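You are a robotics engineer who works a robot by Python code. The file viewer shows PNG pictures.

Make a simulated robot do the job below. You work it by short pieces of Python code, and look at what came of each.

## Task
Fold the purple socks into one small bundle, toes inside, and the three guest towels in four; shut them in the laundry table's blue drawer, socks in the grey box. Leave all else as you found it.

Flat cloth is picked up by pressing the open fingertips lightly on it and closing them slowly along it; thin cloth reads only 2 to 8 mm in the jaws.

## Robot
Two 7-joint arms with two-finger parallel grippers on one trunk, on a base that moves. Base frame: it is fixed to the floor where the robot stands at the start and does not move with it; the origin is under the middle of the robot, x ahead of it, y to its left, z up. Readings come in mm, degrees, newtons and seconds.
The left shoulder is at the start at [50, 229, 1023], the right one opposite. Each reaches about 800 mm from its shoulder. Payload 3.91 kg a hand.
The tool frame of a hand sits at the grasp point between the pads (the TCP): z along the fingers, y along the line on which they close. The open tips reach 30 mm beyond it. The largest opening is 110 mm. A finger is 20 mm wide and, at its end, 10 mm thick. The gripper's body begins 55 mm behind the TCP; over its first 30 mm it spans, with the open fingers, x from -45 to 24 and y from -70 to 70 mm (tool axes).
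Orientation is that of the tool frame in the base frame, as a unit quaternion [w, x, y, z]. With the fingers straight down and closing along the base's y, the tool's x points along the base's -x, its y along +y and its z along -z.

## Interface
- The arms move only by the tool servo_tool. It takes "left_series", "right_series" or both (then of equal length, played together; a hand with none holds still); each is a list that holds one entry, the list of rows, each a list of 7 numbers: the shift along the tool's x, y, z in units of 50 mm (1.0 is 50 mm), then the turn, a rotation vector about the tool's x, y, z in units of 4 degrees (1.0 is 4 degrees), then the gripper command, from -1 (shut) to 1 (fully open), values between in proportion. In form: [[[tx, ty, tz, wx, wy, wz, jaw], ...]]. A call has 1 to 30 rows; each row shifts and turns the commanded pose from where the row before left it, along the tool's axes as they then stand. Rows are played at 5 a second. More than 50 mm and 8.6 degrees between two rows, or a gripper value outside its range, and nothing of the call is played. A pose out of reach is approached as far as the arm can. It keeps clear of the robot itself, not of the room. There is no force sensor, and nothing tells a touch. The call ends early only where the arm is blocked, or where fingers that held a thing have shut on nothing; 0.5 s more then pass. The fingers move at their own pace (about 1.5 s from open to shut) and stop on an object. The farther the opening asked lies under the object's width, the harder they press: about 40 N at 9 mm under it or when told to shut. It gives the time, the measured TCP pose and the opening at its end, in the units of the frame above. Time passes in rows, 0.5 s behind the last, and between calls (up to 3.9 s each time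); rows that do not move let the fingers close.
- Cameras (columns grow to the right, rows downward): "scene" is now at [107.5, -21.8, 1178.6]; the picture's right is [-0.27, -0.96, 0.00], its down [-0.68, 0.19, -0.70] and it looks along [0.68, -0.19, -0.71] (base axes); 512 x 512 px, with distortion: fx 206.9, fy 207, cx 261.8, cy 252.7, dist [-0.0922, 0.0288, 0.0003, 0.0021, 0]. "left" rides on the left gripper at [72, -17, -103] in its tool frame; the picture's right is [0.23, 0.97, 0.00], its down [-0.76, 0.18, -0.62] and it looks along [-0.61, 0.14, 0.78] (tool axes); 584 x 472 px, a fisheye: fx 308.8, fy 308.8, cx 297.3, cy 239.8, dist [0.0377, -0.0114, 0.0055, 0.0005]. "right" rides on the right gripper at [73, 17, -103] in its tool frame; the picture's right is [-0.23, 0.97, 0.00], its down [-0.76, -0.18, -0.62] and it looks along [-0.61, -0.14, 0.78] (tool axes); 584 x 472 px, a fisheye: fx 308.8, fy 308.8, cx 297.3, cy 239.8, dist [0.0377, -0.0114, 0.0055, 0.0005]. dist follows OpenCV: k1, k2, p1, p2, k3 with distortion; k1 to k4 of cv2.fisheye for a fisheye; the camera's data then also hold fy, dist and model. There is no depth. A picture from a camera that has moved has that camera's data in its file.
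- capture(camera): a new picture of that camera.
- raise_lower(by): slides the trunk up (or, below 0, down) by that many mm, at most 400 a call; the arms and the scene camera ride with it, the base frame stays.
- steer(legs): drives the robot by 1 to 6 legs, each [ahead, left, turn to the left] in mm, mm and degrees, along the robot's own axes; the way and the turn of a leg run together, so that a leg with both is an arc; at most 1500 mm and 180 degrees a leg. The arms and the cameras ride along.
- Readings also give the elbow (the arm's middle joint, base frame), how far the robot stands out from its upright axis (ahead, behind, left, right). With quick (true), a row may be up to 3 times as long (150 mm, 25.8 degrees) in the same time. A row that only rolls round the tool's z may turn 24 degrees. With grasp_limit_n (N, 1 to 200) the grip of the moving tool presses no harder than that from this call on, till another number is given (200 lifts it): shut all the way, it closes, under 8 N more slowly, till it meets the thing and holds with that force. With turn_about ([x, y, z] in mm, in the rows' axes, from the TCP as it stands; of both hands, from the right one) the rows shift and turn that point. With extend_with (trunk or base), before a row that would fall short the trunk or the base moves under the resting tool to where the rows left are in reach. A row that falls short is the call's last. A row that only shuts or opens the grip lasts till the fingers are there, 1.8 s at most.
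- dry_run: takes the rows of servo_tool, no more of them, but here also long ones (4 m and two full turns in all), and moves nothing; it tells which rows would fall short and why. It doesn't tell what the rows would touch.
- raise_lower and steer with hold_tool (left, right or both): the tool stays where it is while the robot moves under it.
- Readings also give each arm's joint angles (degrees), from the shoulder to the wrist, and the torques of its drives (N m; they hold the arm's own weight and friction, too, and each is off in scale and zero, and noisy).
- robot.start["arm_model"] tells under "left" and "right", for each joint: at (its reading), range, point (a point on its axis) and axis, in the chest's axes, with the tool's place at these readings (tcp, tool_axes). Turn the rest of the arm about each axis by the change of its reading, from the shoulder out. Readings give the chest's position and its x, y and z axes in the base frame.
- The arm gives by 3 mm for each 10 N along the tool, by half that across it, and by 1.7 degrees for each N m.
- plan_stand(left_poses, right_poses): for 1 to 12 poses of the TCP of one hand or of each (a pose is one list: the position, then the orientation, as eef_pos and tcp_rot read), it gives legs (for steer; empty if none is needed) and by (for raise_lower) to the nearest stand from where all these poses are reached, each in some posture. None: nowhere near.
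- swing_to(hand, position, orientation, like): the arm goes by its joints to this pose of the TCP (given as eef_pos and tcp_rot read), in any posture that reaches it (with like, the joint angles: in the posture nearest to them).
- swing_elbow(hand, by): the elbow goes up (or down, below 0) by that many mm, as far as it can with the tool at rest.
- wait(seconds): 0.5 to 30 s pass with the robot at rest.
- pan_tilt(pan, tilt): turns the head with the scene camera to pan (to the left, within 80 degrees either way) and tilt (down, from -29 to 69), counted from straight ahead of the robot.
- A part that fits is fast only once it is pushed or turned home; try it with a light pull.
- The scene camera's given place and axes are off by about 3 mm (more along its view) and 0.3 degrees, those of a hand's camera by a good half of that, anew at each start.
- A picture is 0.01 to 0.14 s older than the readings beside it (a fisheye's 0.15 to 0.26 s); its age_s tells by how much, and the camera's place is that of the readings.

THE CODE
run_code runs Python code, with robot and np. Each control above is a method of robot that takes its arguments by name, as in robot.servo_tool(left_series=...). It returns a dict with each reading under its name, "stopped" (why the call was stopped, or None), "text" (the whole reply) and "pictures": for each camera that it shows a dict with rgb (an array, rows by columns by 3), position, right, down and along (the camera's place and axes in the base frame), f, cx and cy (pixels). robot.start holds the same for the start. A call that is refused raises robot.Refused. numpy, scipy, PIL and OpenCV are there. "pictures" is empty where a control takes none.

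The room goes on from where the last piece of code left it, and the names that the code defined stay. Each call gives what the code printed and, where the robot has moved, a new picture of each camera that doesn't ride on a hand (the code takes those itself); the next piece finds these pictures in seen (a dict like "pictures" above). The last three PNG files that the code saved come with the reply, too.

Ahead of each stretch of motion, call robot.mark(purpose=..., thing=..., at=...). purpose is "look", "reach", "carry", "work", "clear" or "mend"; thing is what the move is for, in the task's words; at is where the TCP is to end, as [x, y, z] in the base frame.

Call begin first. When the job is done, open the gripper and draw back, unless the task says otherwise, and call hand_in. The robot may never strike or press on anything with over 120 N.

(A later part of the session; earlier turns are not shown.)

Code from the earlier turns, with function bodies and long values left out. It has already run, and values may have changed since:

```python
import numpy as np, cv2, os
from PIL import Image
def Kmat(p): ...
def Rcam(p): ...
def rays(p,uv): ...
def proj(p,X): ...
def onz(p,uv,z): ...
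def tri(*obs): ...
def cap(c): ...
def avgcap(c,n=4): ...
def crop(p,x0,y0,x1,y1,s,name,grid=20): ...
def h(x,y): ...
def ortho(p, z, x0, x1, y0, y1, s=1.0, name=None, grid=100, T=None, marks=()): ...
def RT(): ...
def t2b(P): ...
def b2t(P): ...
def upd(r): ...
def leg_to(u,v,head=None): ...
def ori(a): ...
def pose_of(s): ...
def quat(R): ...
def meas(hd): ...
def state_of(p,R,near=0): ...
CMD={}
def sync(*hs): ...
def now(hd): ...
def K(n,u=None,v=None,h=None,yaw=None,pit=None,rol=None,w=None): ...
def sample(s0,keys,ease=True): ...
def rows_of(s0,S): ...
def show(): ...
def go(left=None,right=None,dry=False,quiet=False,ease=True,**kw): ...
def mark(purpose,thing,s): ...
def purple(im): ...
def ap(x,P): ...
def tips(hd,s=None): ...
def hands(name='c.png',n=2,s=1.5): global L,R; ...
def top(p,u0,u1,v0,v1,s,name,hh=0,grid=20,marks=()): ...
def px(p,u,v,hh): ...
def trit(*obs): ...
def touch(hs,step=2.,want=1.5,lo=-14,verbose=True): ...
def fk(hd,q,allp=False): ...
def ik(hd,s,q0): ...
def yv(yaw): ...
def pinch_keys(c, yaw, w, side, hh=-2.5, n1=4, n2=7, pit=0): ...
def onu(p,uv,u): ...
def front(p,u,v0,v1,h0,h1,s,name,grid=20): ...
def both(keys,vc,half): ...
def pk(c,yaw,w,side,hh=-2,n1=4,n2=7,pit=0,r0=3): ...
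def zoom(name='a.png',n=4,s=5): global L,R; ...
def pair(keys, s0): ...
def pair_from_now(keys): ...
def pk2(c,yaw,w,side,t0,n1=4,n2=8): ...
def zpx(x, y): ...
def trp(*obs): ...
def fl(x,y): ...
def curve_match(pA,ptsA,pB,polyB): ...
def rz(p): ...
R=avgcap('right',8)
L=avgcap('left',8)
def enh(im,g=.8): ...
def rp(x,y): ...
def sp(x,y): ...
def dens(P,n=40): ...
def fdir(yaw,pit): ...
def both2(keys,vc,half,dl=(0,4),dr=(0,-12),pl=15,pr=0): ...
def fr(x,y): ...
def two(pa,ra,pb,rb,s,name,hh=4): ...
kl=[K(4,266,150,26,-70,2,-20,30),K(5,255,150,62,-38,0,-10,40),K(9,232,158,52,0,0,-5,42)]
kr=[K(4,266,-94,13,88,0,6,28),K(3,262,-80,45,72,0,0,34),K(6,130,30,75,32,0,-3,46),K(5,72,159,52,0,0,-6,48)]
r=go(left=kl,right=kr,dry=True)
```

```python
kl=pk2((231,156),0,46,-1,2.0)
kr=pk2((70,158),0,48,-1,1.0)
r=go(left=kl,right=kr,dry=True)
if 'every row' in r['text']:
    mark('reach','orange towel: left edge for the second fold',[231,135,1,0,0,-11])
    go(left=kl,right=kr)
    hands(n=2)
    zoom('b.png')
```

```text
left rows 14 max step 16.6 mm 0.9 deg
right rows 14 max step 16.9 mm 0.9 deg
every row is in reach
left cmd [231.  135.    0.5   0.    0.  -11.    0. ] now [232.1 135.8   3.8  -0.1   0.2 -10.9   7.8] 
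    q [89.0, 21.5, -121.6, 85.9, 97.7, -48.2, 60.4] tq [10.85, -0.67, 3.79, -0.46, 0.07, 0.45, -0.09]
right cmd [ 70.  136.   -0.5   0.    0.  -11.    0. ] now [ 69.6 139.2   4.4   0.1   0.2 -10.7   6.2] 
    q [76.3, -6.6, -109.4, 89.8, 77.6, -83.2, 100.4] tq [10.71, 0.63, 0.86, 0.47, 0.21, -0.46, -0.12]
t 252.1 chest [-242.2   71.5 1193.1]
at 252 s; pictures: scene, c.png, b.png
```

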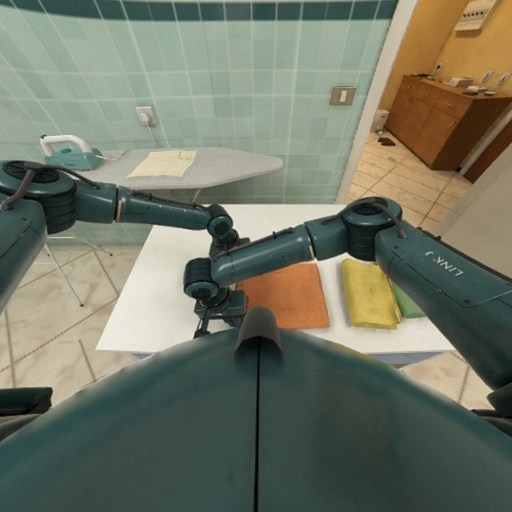

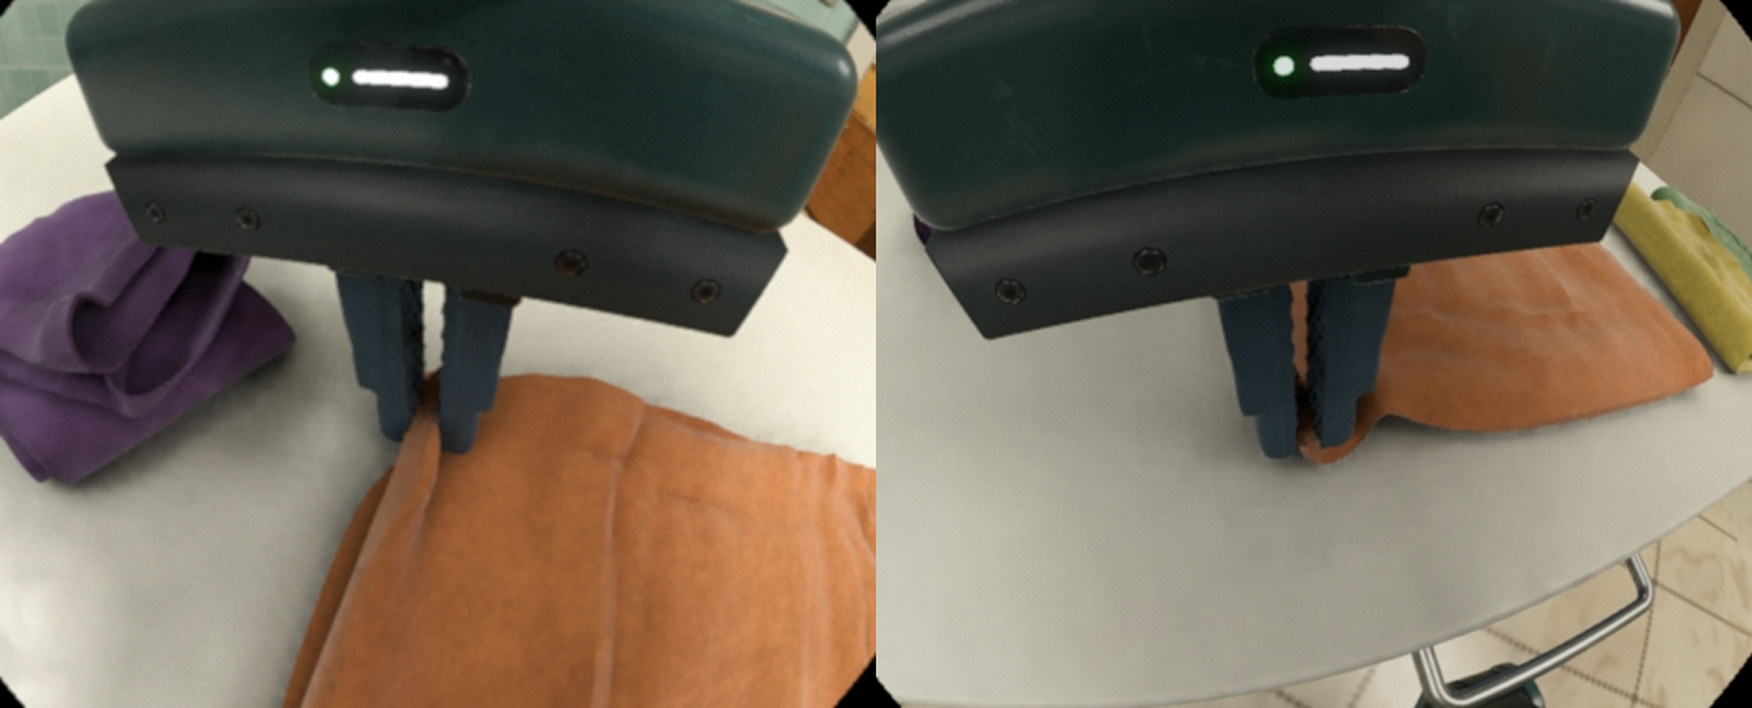

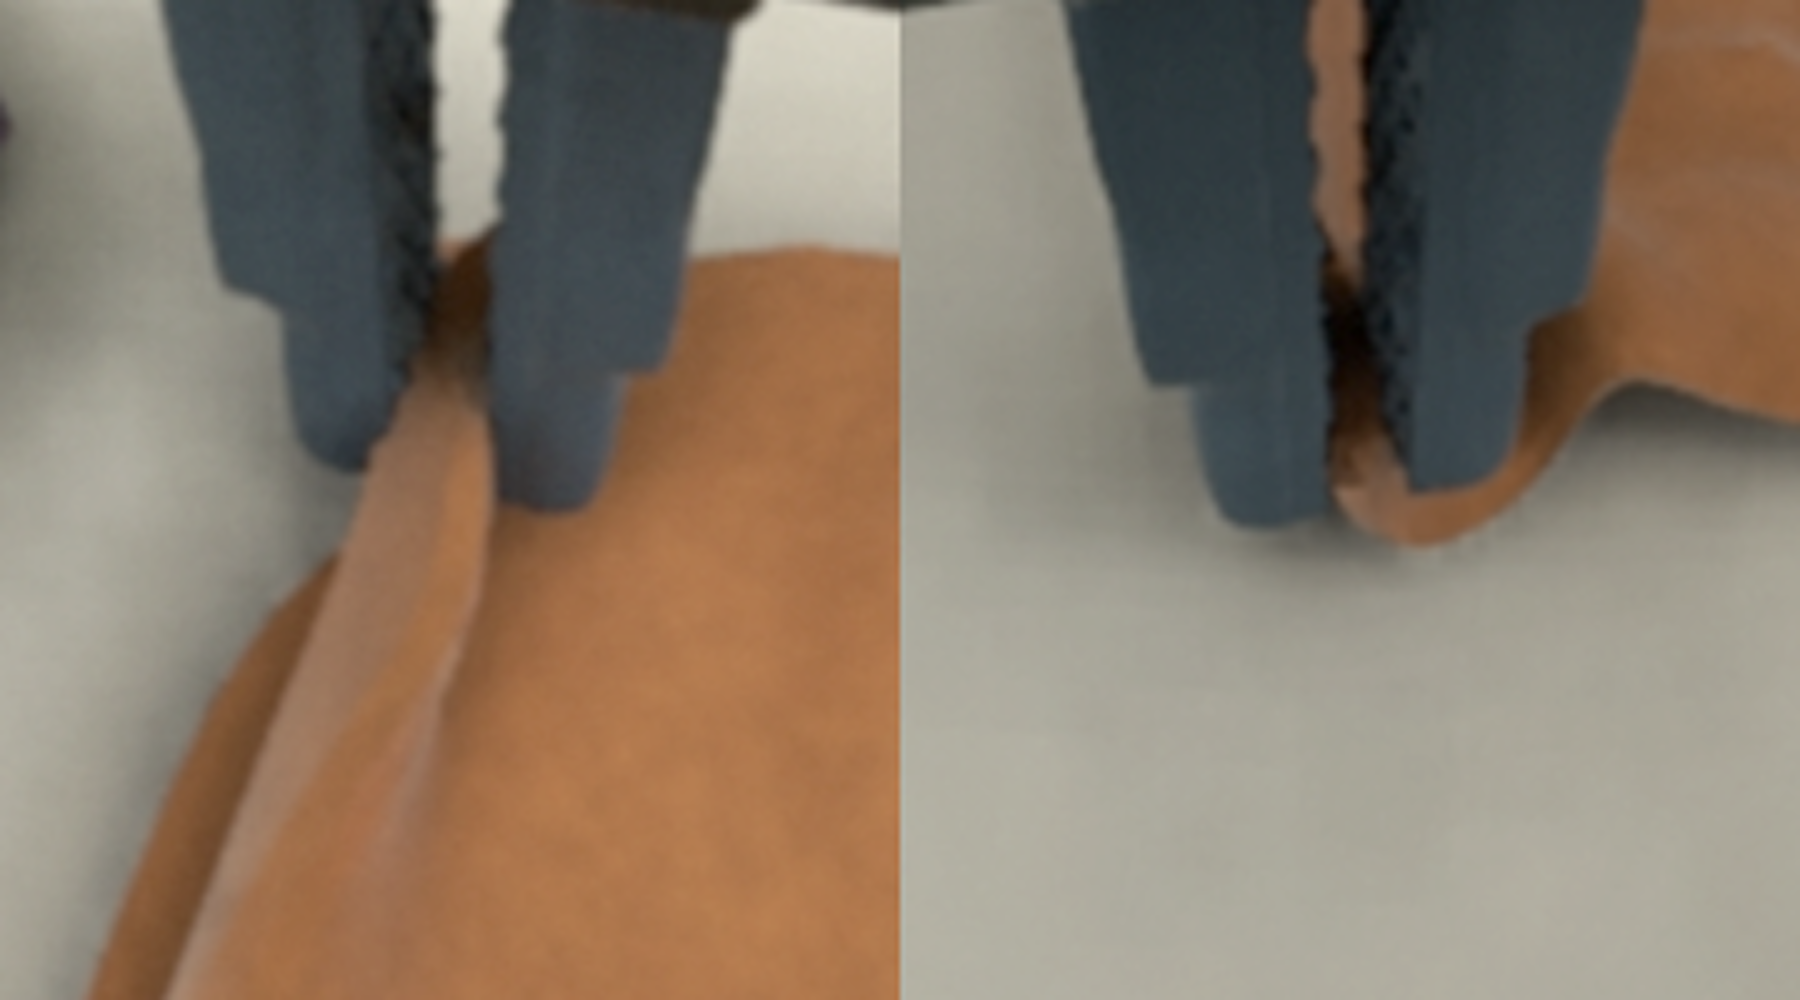

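```python
kl=[K(3,231,122,32,0,0,-9,0),K(4,231,88,76,0,3,-4,0)]
kr=[K(3,70,123,32,0,0,-9,0),K(4,70,89,76,0,3,-4,0)]
r=go(left=kl,right=kr,dry=True)
if 'every row' in r['text']:
    mark('work','orange towel: second fold',[231,88,76,0,3,-4])
    go(left=kl,right=kr)
    hands(n=2)
    S=avgcap('scene',3)
    top(S,0,340,-200,260,2.4,'a.png',hh=4)
```

```text
left rows 7 max step 17.2 mm 1.8 deg
right rows 7 max step 17.2 mm 1.8 deg
every row is in reach
left cmd [231.  88.  76.   0.   3.  -4.   0.] now [231.5  87.8  76.5  -0.2   3.3  -4.2   7.4] 
    q [99.2, 12.4, -120.3, 88.5, 99.0, -57.4, 71.7] tq [14.61, 1.45, 5.43, -1.32, -0.09, 0.2, -0.14]
right cmd [70. 89. 76.  0.  3. -4.  0.] now [69.6 89.  75.4  0.   3.2 -4.1  4.3] 
    q [85.0, 8.1, -104.4, 112.0, 77.6, -82.9, 106.1] tq [16.55, -1.02, 5.67, 1.07, -0.11, -0.12, -0.07]
t 254.1 chest [-240.8   71.1 1192.2]
at 254 s; pictures: scene, c.png, a.png
```

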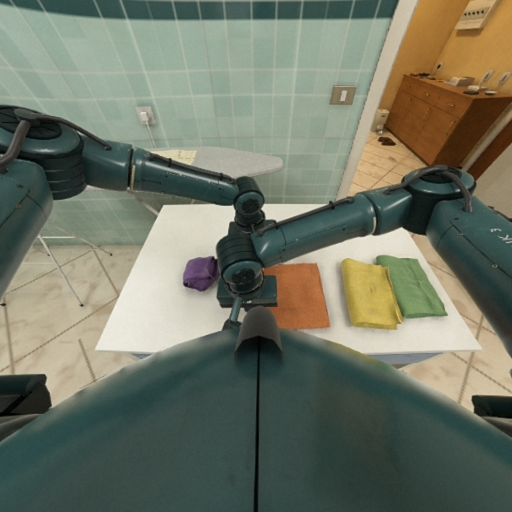

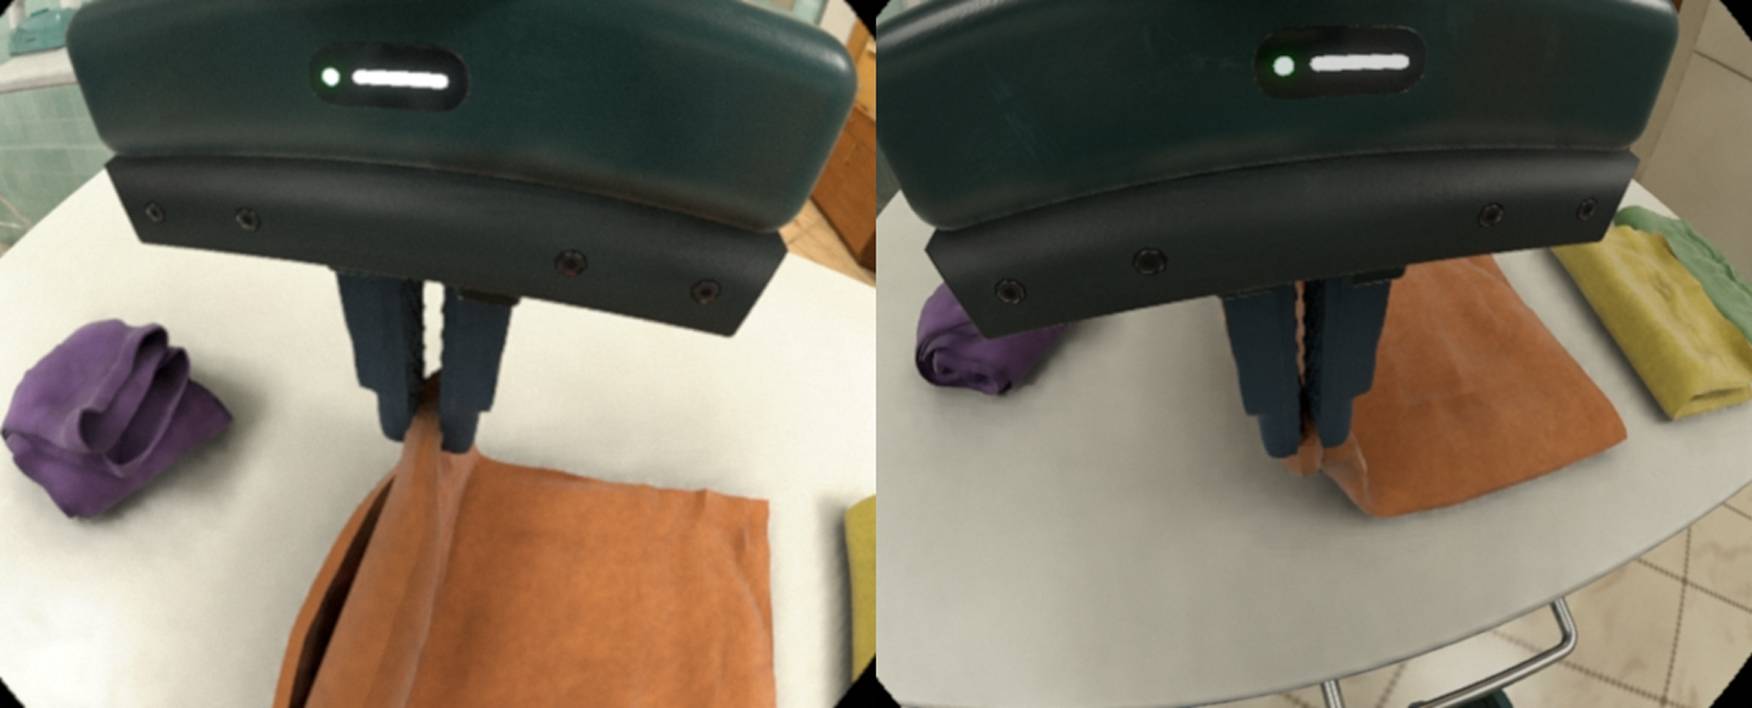

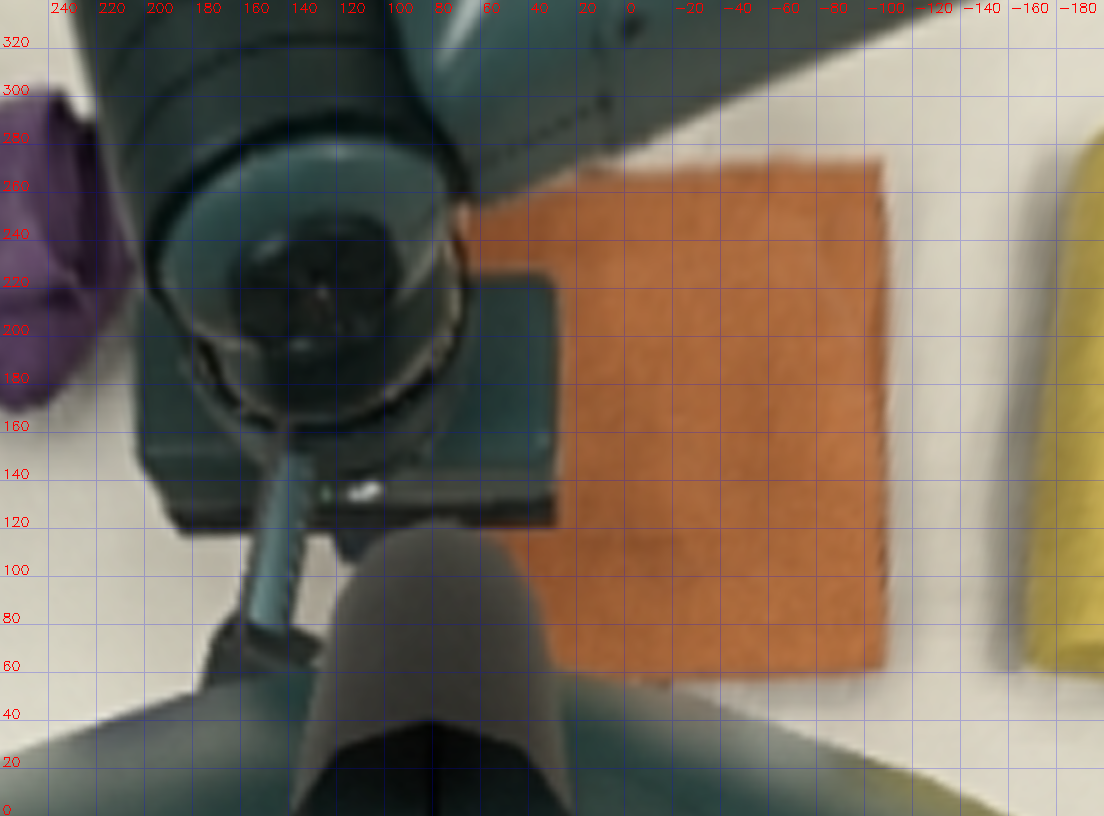

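```python
kl=[K(5,233,15,100,0,7,6,0),K(6,236,-72,44,0,12,20,0)]
kr=[K(5,72,16,100,0,7,6,0),K(6,75,-72,44,0,12,20,0)]
r=go(left=kl+[K(3,237,-92,20,0,12,24,0)],right=kr+[K(3,76,-92,20,0,12,24,0)],dry=True)
if 'every row' in r['text']:
    mark('work','orange towel: second fold',[236,-72,44,0,12,20])
    go(left=kl,right=kr)
    hands(n=2)
    two(L,(150,310,-180,-20),R,(0,160,-180,-20),5,'b.png',hh=8)
    zoom('a.png')
```

```text
left rows 14 max step 20.9 mm 2.8 deg
right rows 14 max step 21.0 mm 2.8 deg
left hand would fall short: row 10, 11, 12, 13, 14 (row 10: joint 2 at its end (1 is at the shoulder); short by 16.0 mm and 2.0 degrees; no clear posture reaches the last pose from here; it does with the base 0.0 mm ahead and -100.0 to the left and the trunk moved by -150.0; with extend_with the robot looks for a place from which the rows are in reach)
at 254 s; pictures: scene
```

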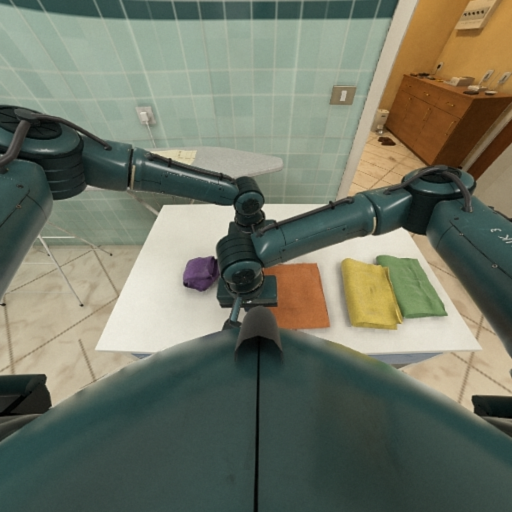

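```python
mark('work','orange towel: second fold',[231,-22,76,0,3,-4])
lg=leg_to(-241,-39); print(lg)
upd(robot.steer(legs=[lg])); sync(); show()
kl=[K(6,236,-72,44,0,12,20,0)]
kr=[K(6,75,-72,44,0,12,20,0)]
r=go(left=kl+[K(3,237,-92,20,0,12,24,0)],right=kr+[K(3,76,-92,20,0,12,24,0)],dry=True)
print(CMD)
hands(n=2)
```

```text
[0.3529221412947841, -107.32173583539755, -0.09999999999999964]
left cmd [231.6 -20.2  76.1  -0.2   3.3  -4.2   0. ] now [231.6 -20.2  76.1  -0.2   3.3  -4.2   7.4] 
    q [99.2, 12.5, -120.3, 88.5, 99.0, -57.4, 71.6] tq [14.86, 1.3, 5.44, -0.99, -0.07, 0.19, -0.07]
right cmd [ 69.4 -18.5  75.2  -0.1   3.2  -4.1   0. ] now [ 69.4 -18.5  75.2  -0.1   3.2  -4.1   4.3] 
    q [85.0, 8.0, -104.4, 112.0, 77.6, -82.9, 106.1] tq [16.23, -0.33, 5.85, 1.13, -0.08, -0.12, -0.1]
t 255.9 chest [-240.8  -36.1 1192.3]
left rows 9 max step 14.3 mm 5.4 deg
right rows 9 max step 14.5 mm 5.3 deg
every row is in reach
{'left': array([231.6, -20.2,  76.1,  -0.2,   3.3,  -4.2,   0. ]), 'right': array([ 69.4, -18.5,  75.2,  -0.1,   3.2,  -4.1,   0. ])}
at 256 s; pictures: scene, c.png
```

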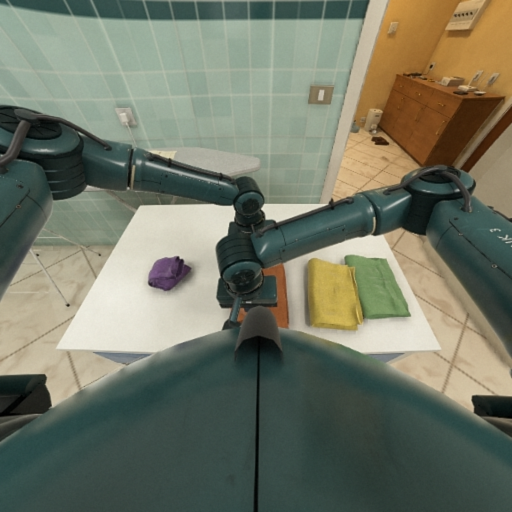

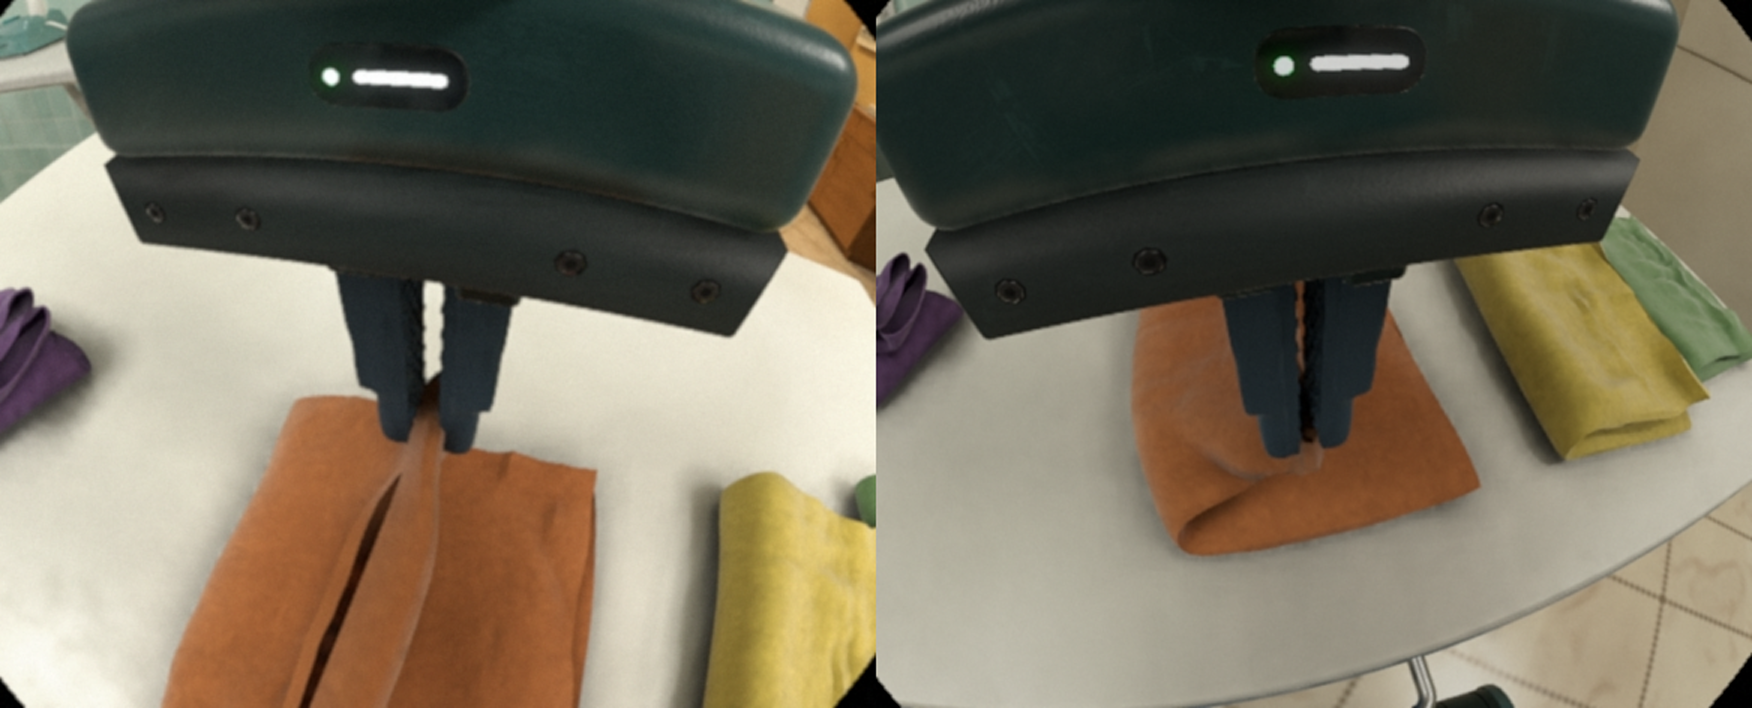

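```python
mark('work','orange towel: second fold',[236,-72,44,0,12,20])
go(left=kl,right=kr)
hands(n=2)
two(L,(150,310,-160,60),R,(0,160,-160,60),4,'b.png',hh=8)
zoom('a.png')
```

```text
left cmd [236. -72.  44.   0.  12.  20.   0.] now [235.5 -72.9  44.1  -0.2  11.8  20.1   7.1] 
    q [91.6, -13.5, -122.4, 66.4, 89.8, -78.5, 82.9] tq [14.11, 1.37, 3.99, -1.38, -0.31, -0.21, -0.07]
right cmd [ 75. -72.  44.   0.  12.  20.   0.] now [ 74.8 -72.7  44.5  -0.1  12.   19.9   3.7] 
    q [78.3, 36.4, -111.4, 131.1, 46.4, -58.8, 104.4] tq [13.56, -0.52, 5.04, 2.58, -0.16, 0.13, -0.1]
t 257.8 chest [-240.7  -36.5 1189.6]
at 258 s; pictures: scene, c.png, b.png, a.png
```

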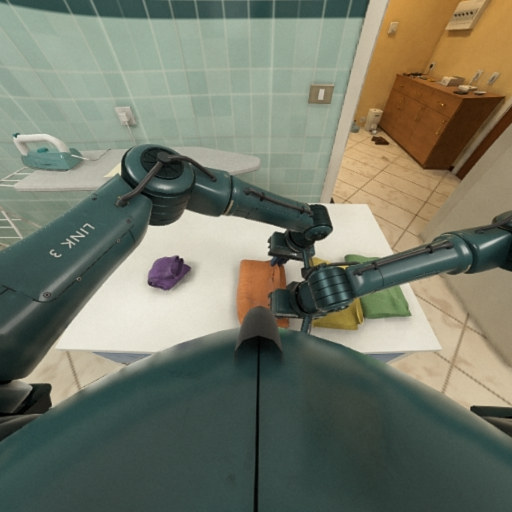

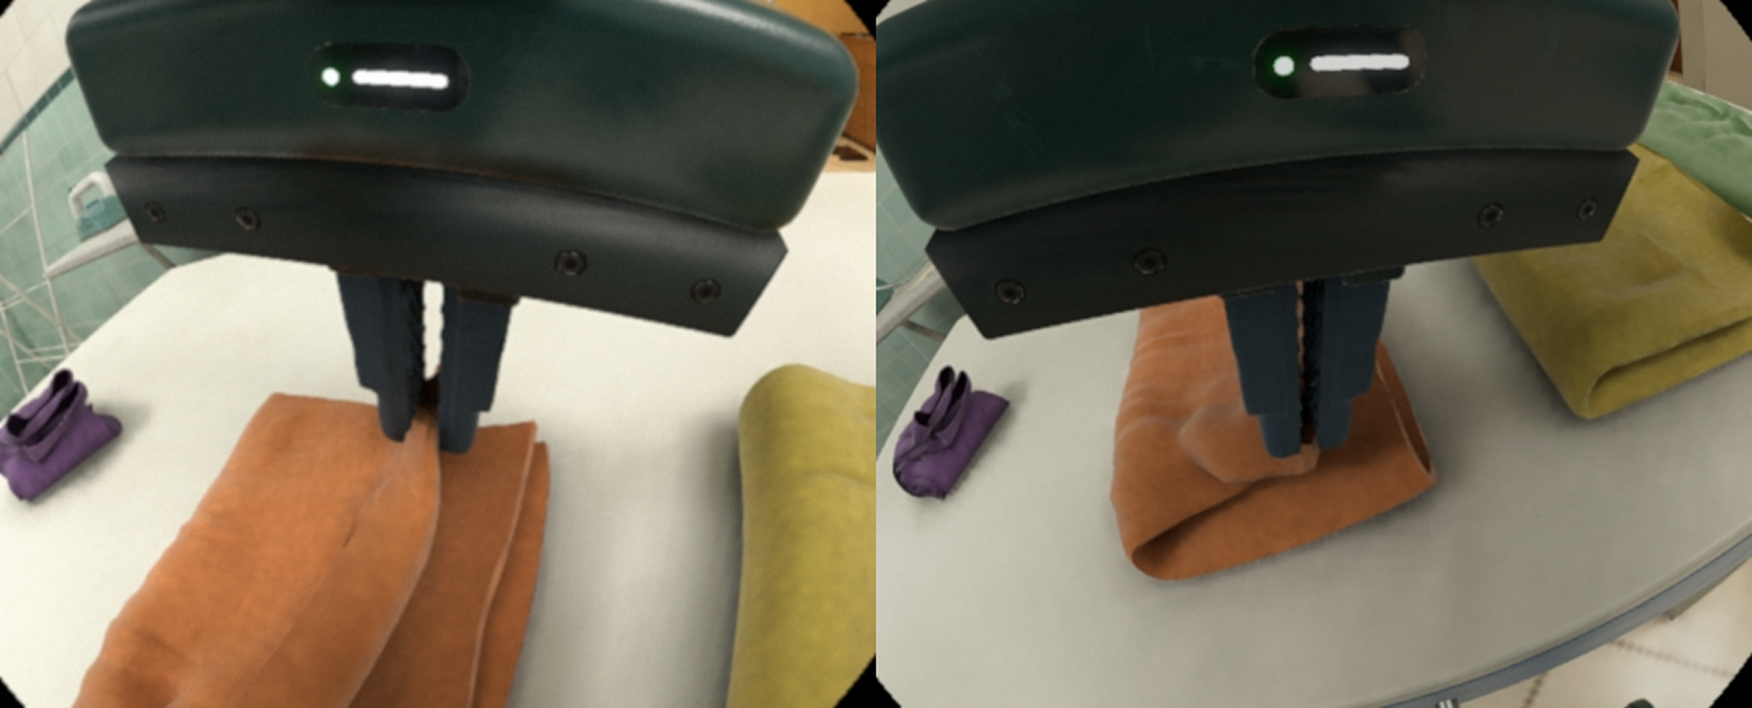

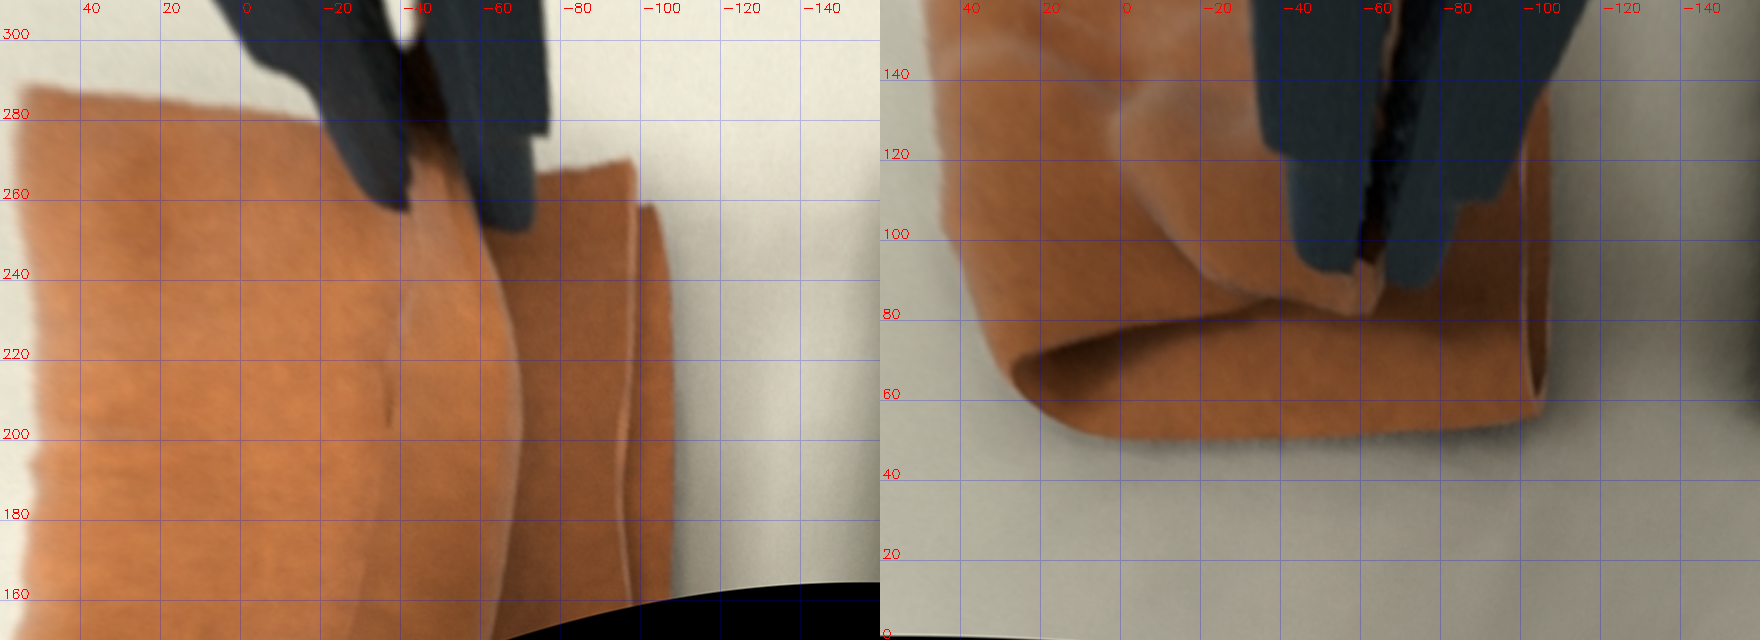

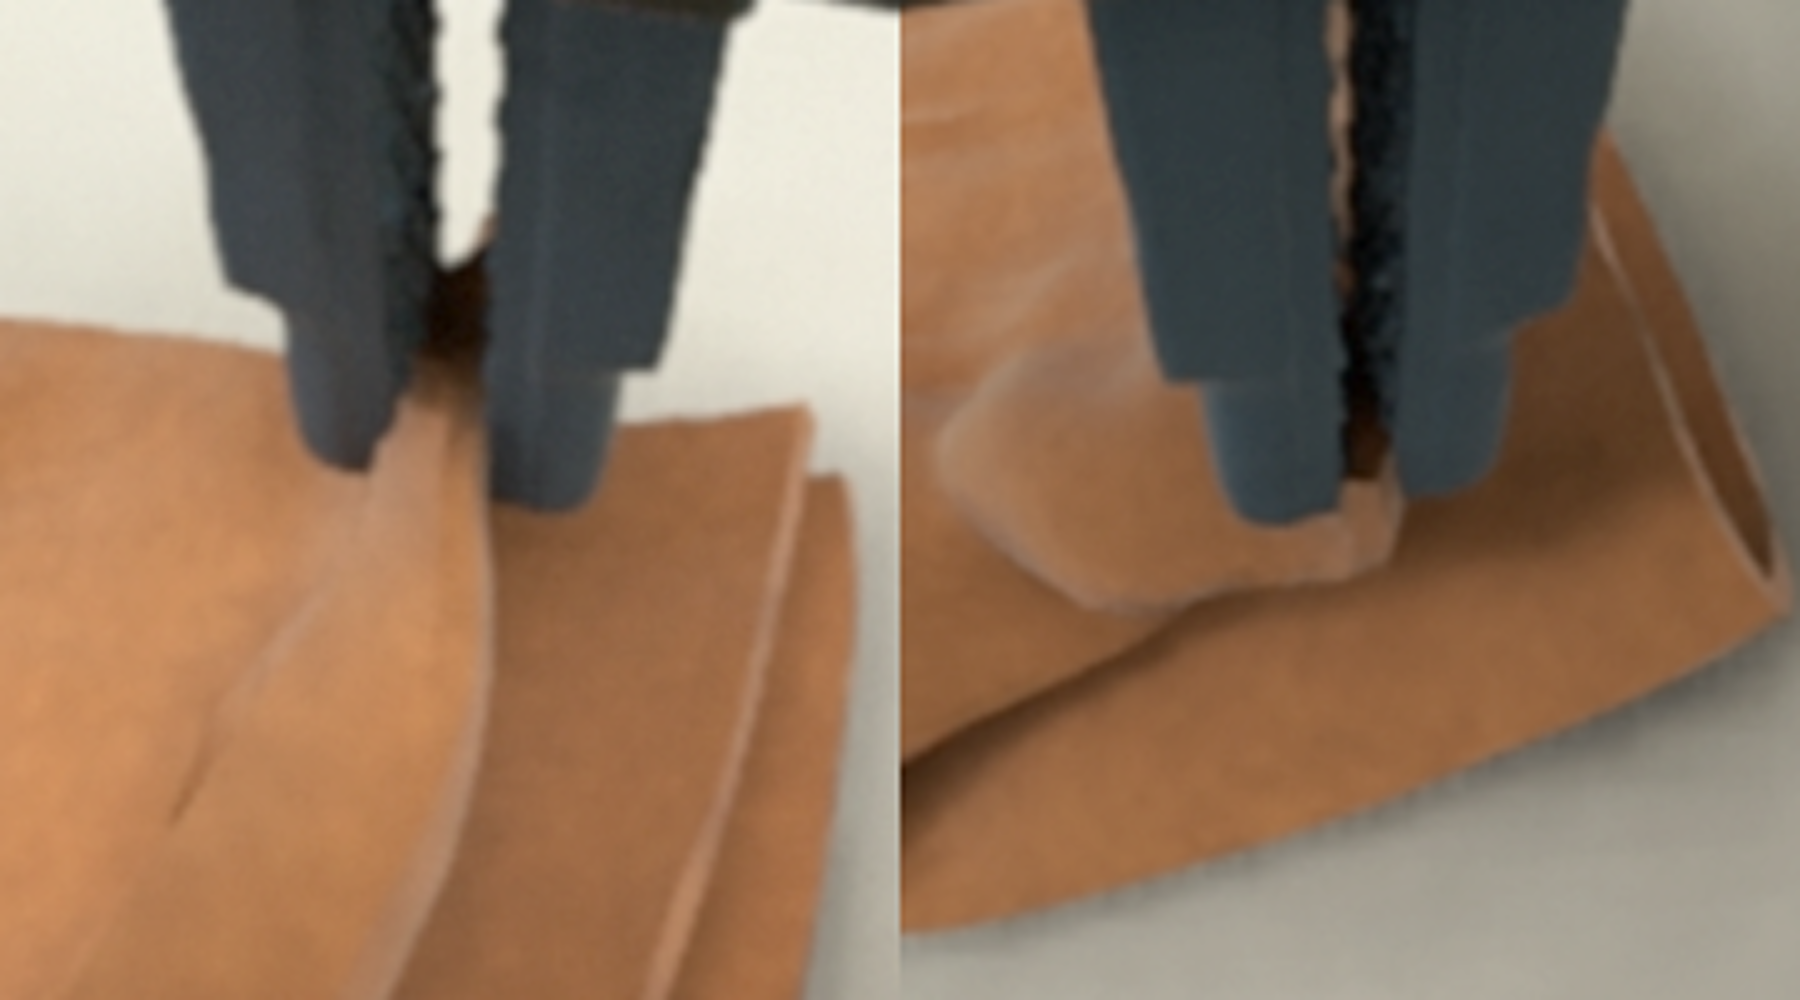

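```python
kl=[K(4,234,-87,21,0,12,24,0),K(3,234,-96,22,w=24)]
kr=[K(4,72,-89,19,0,12,24,0),K(3,72,-98,20,w=24)]
r=go(left=kl,right=kr,dry=True)
if 'every row' in r['text']:
    mark('work','orange towel: second fold',[234,-96,22,0,12,24])
    go(left=kl,right=kr)
    hands(n=2)
    two(L,(150,310,-160,60),R,(0,160,-160,60),4,'b.png',hh=18)
    zoom('a.png')
```

```text
left rows 7 max step 9.3 mm 1.3 deg
right rows 7 max step 10.2 mm 1.3 deg
every row is in reach
left cmd [234. -96.  22.   0.  12.  24.  24.] now [233.5 -96.3  22.1  -0.   12.   24.   24.2] 
    q [79.9, -19.3, -115.3, 52.3, 78.3, -87.4, 79.1] tq [13.38, -1.03, 3.55, -1.24, -0.27, -0.27, -0.12]
right cmd [ 72. -98.  20.   0.  12.  24.  24.] now [ 71.7 -98.2  20.4  -0.2  12.1  24.   24.2] 
    q [74.3, 44.4, -114.8, 130.3, 40.0, -49.3, 100.0] tq [13.23, 0.77, 4.62, 3.13, -0.19, 0.18, -0.07]
t 259.7 chest [-240.8  -36.2 1192.9]
at 260 s; pictures: scene, c.png, b.png, a.png
```

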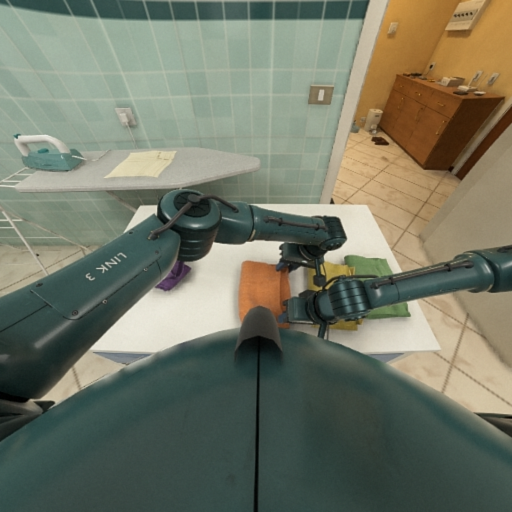

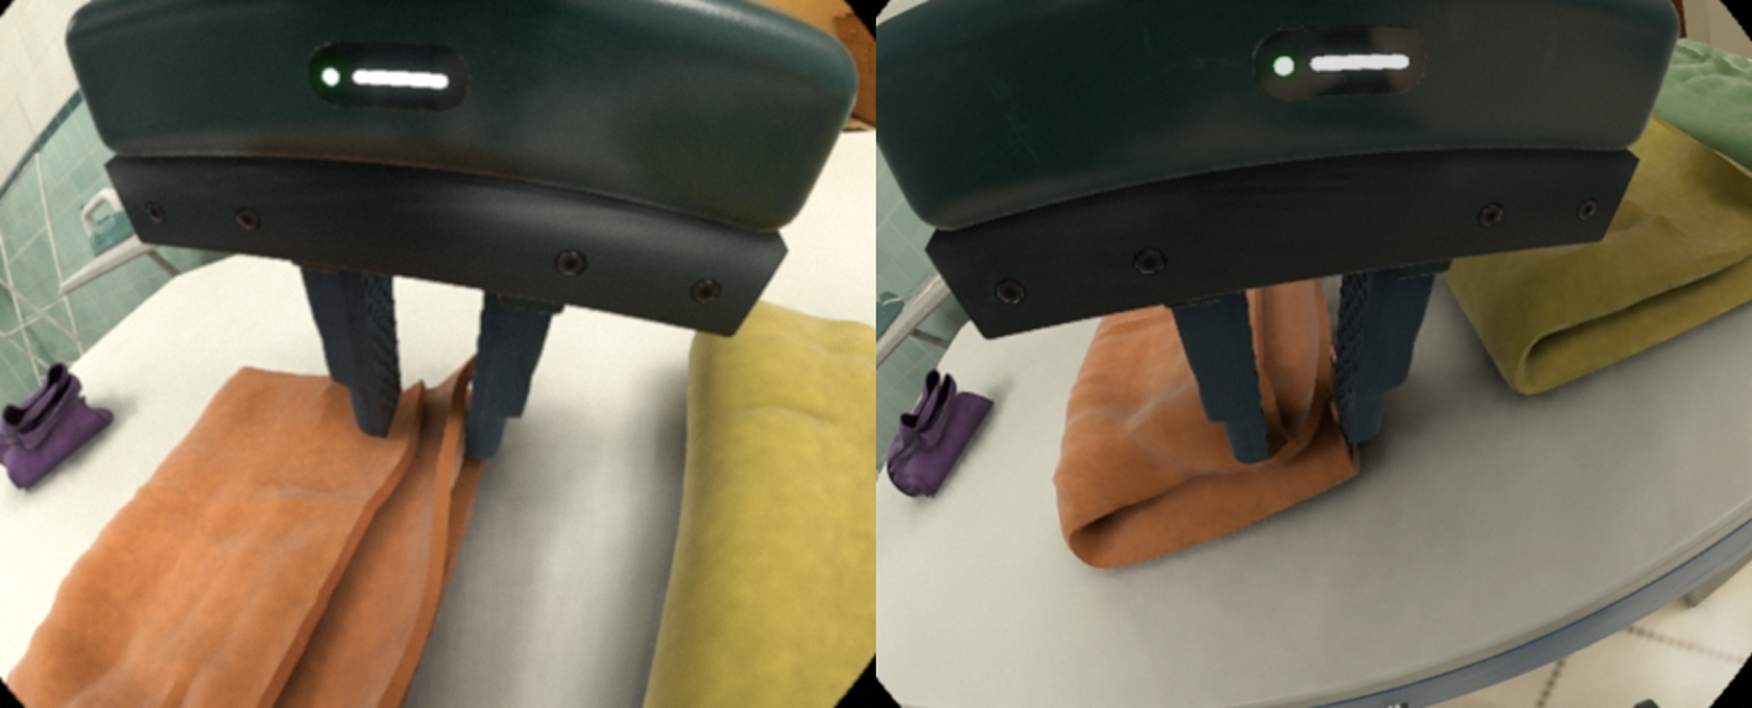

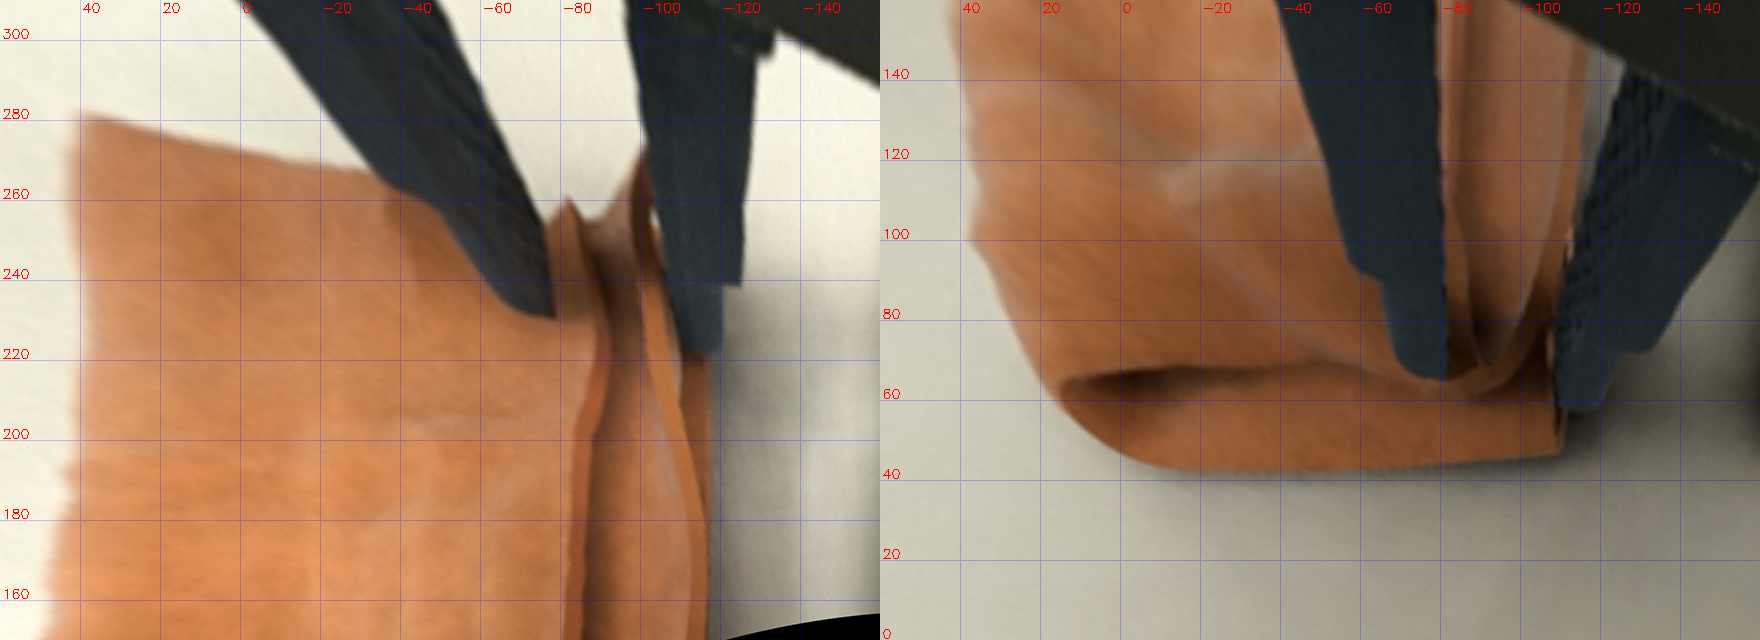

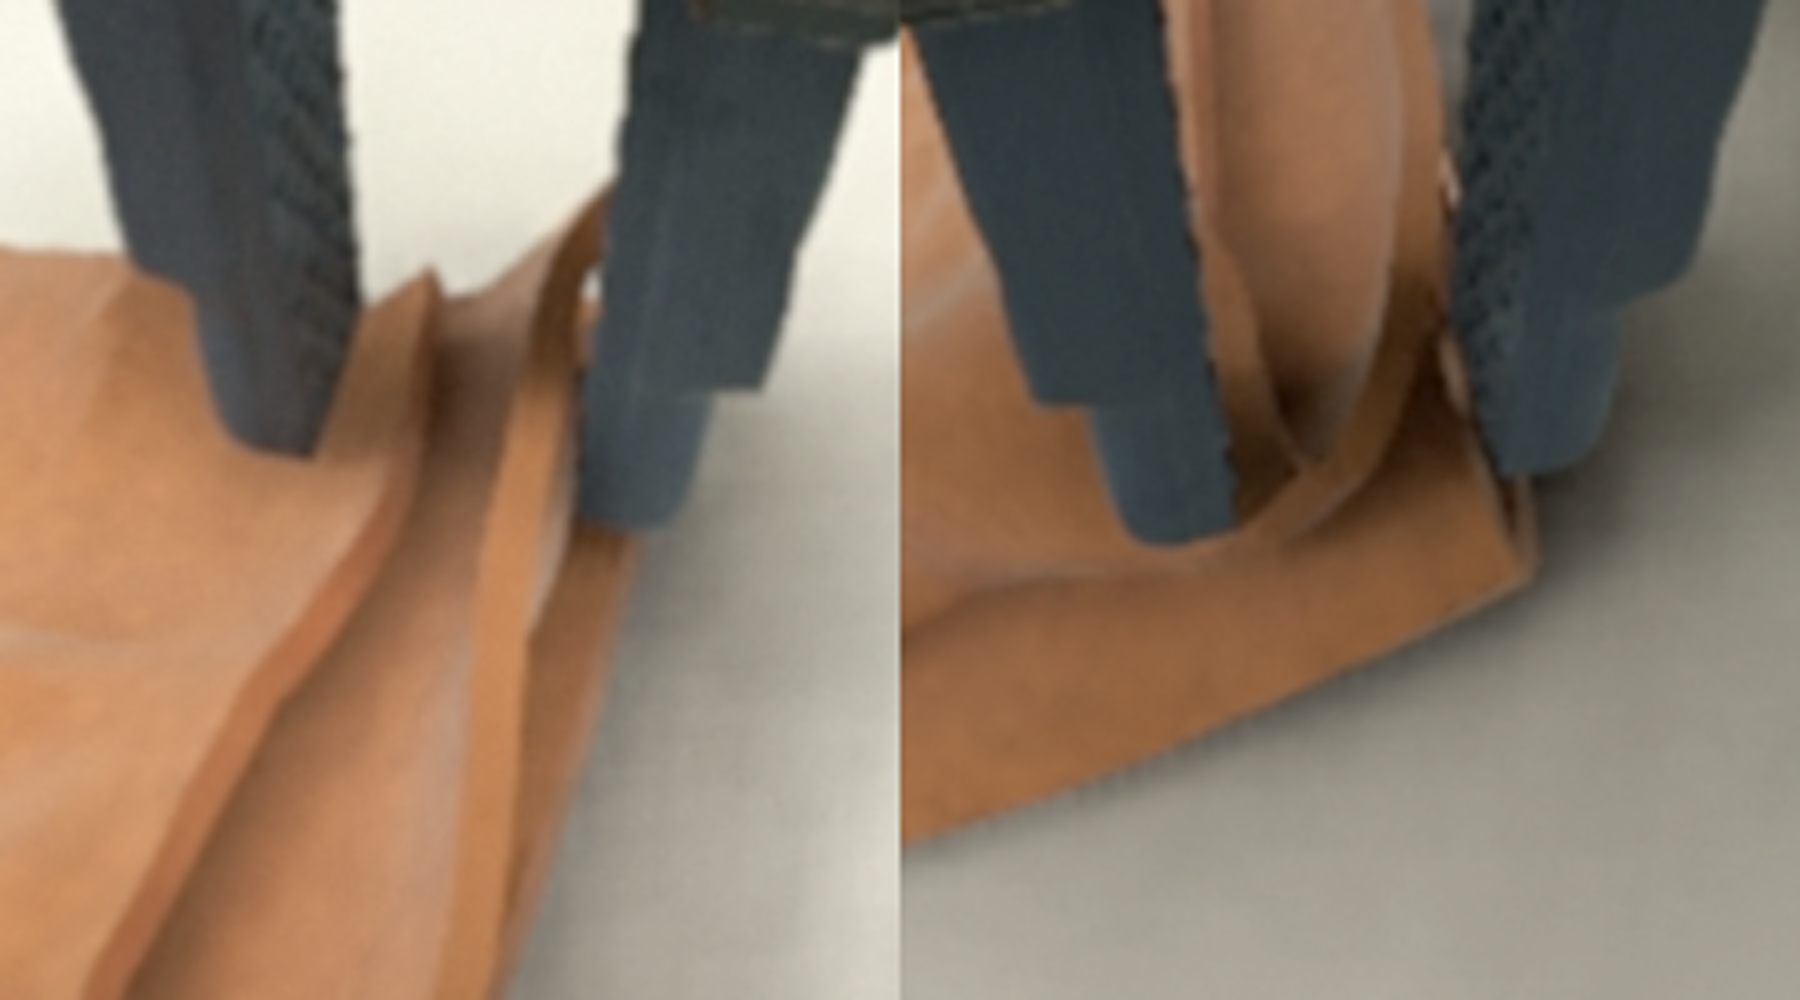

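```python
kl=[K(5,234,-134,26,0,10,-2,24),K(3,234,-118,72,0,8,0,40),K(11,228,255,105,-5,0,0,110)]
kr=[K(5,72,-136,25,0,10,-4,24),K(3,66,-150,70,8,8,-4,36),K(11,40,-170,95,70,0,-15,48)]
r=go(left=kl,right=kr,dry=True)
if 'every row' in r['text']:
    mark('work','orange towel: smooth the edge',[234,-134,26,0,10,-2])
    SL=sample(CMD['left'],kl,True); SR=sample(CMD['right'],kr,True)
    mark('reach','purple socks',[228,255,105,-5,0,0])
    go(left=kl,right=kr)
    hands(n=3)
    S=avgcap('scene',3)
    top(S,0,340,-470,340,1.8,'a.png',hh=15)
    top(L,130,330,150,350,5,'b.png',hh=25)
```

```text
left rows 19 max step 45.4 mm 7.1 deg
right rows 19 max step 21.0 mm 7.6 deg
every row is in reach
left cmd [228. 255. 105.  -5.   0.   0. 110.] now [227.2 255.3 105.4  -5.2   0.1   0.  109.4] 
    q [92.0, 56.1, -104.7, 98.9, 89.0, -76.9, 37.6] tq [12.38, -0.19, 5.89, -0.14, -0.11, -0.02, -0.05]
right cmd [  40. -170.   95.   70.    0.  -15.   48.] now [  39.9 -170.    94.7   69.9    0.1  -14.8   48. ] 
    q [98.3, 31.4, -120.8, 143.8, 61.4, -79.4, 46.7] tq [13.56, -0.86, 3.95, 1.21, -0.15, -0.39, -0.13]
t 263.9 chest [-240.9  -36.1 1192.2]
at 264 s; pictures: scene, c.png, a.png, b.png
```

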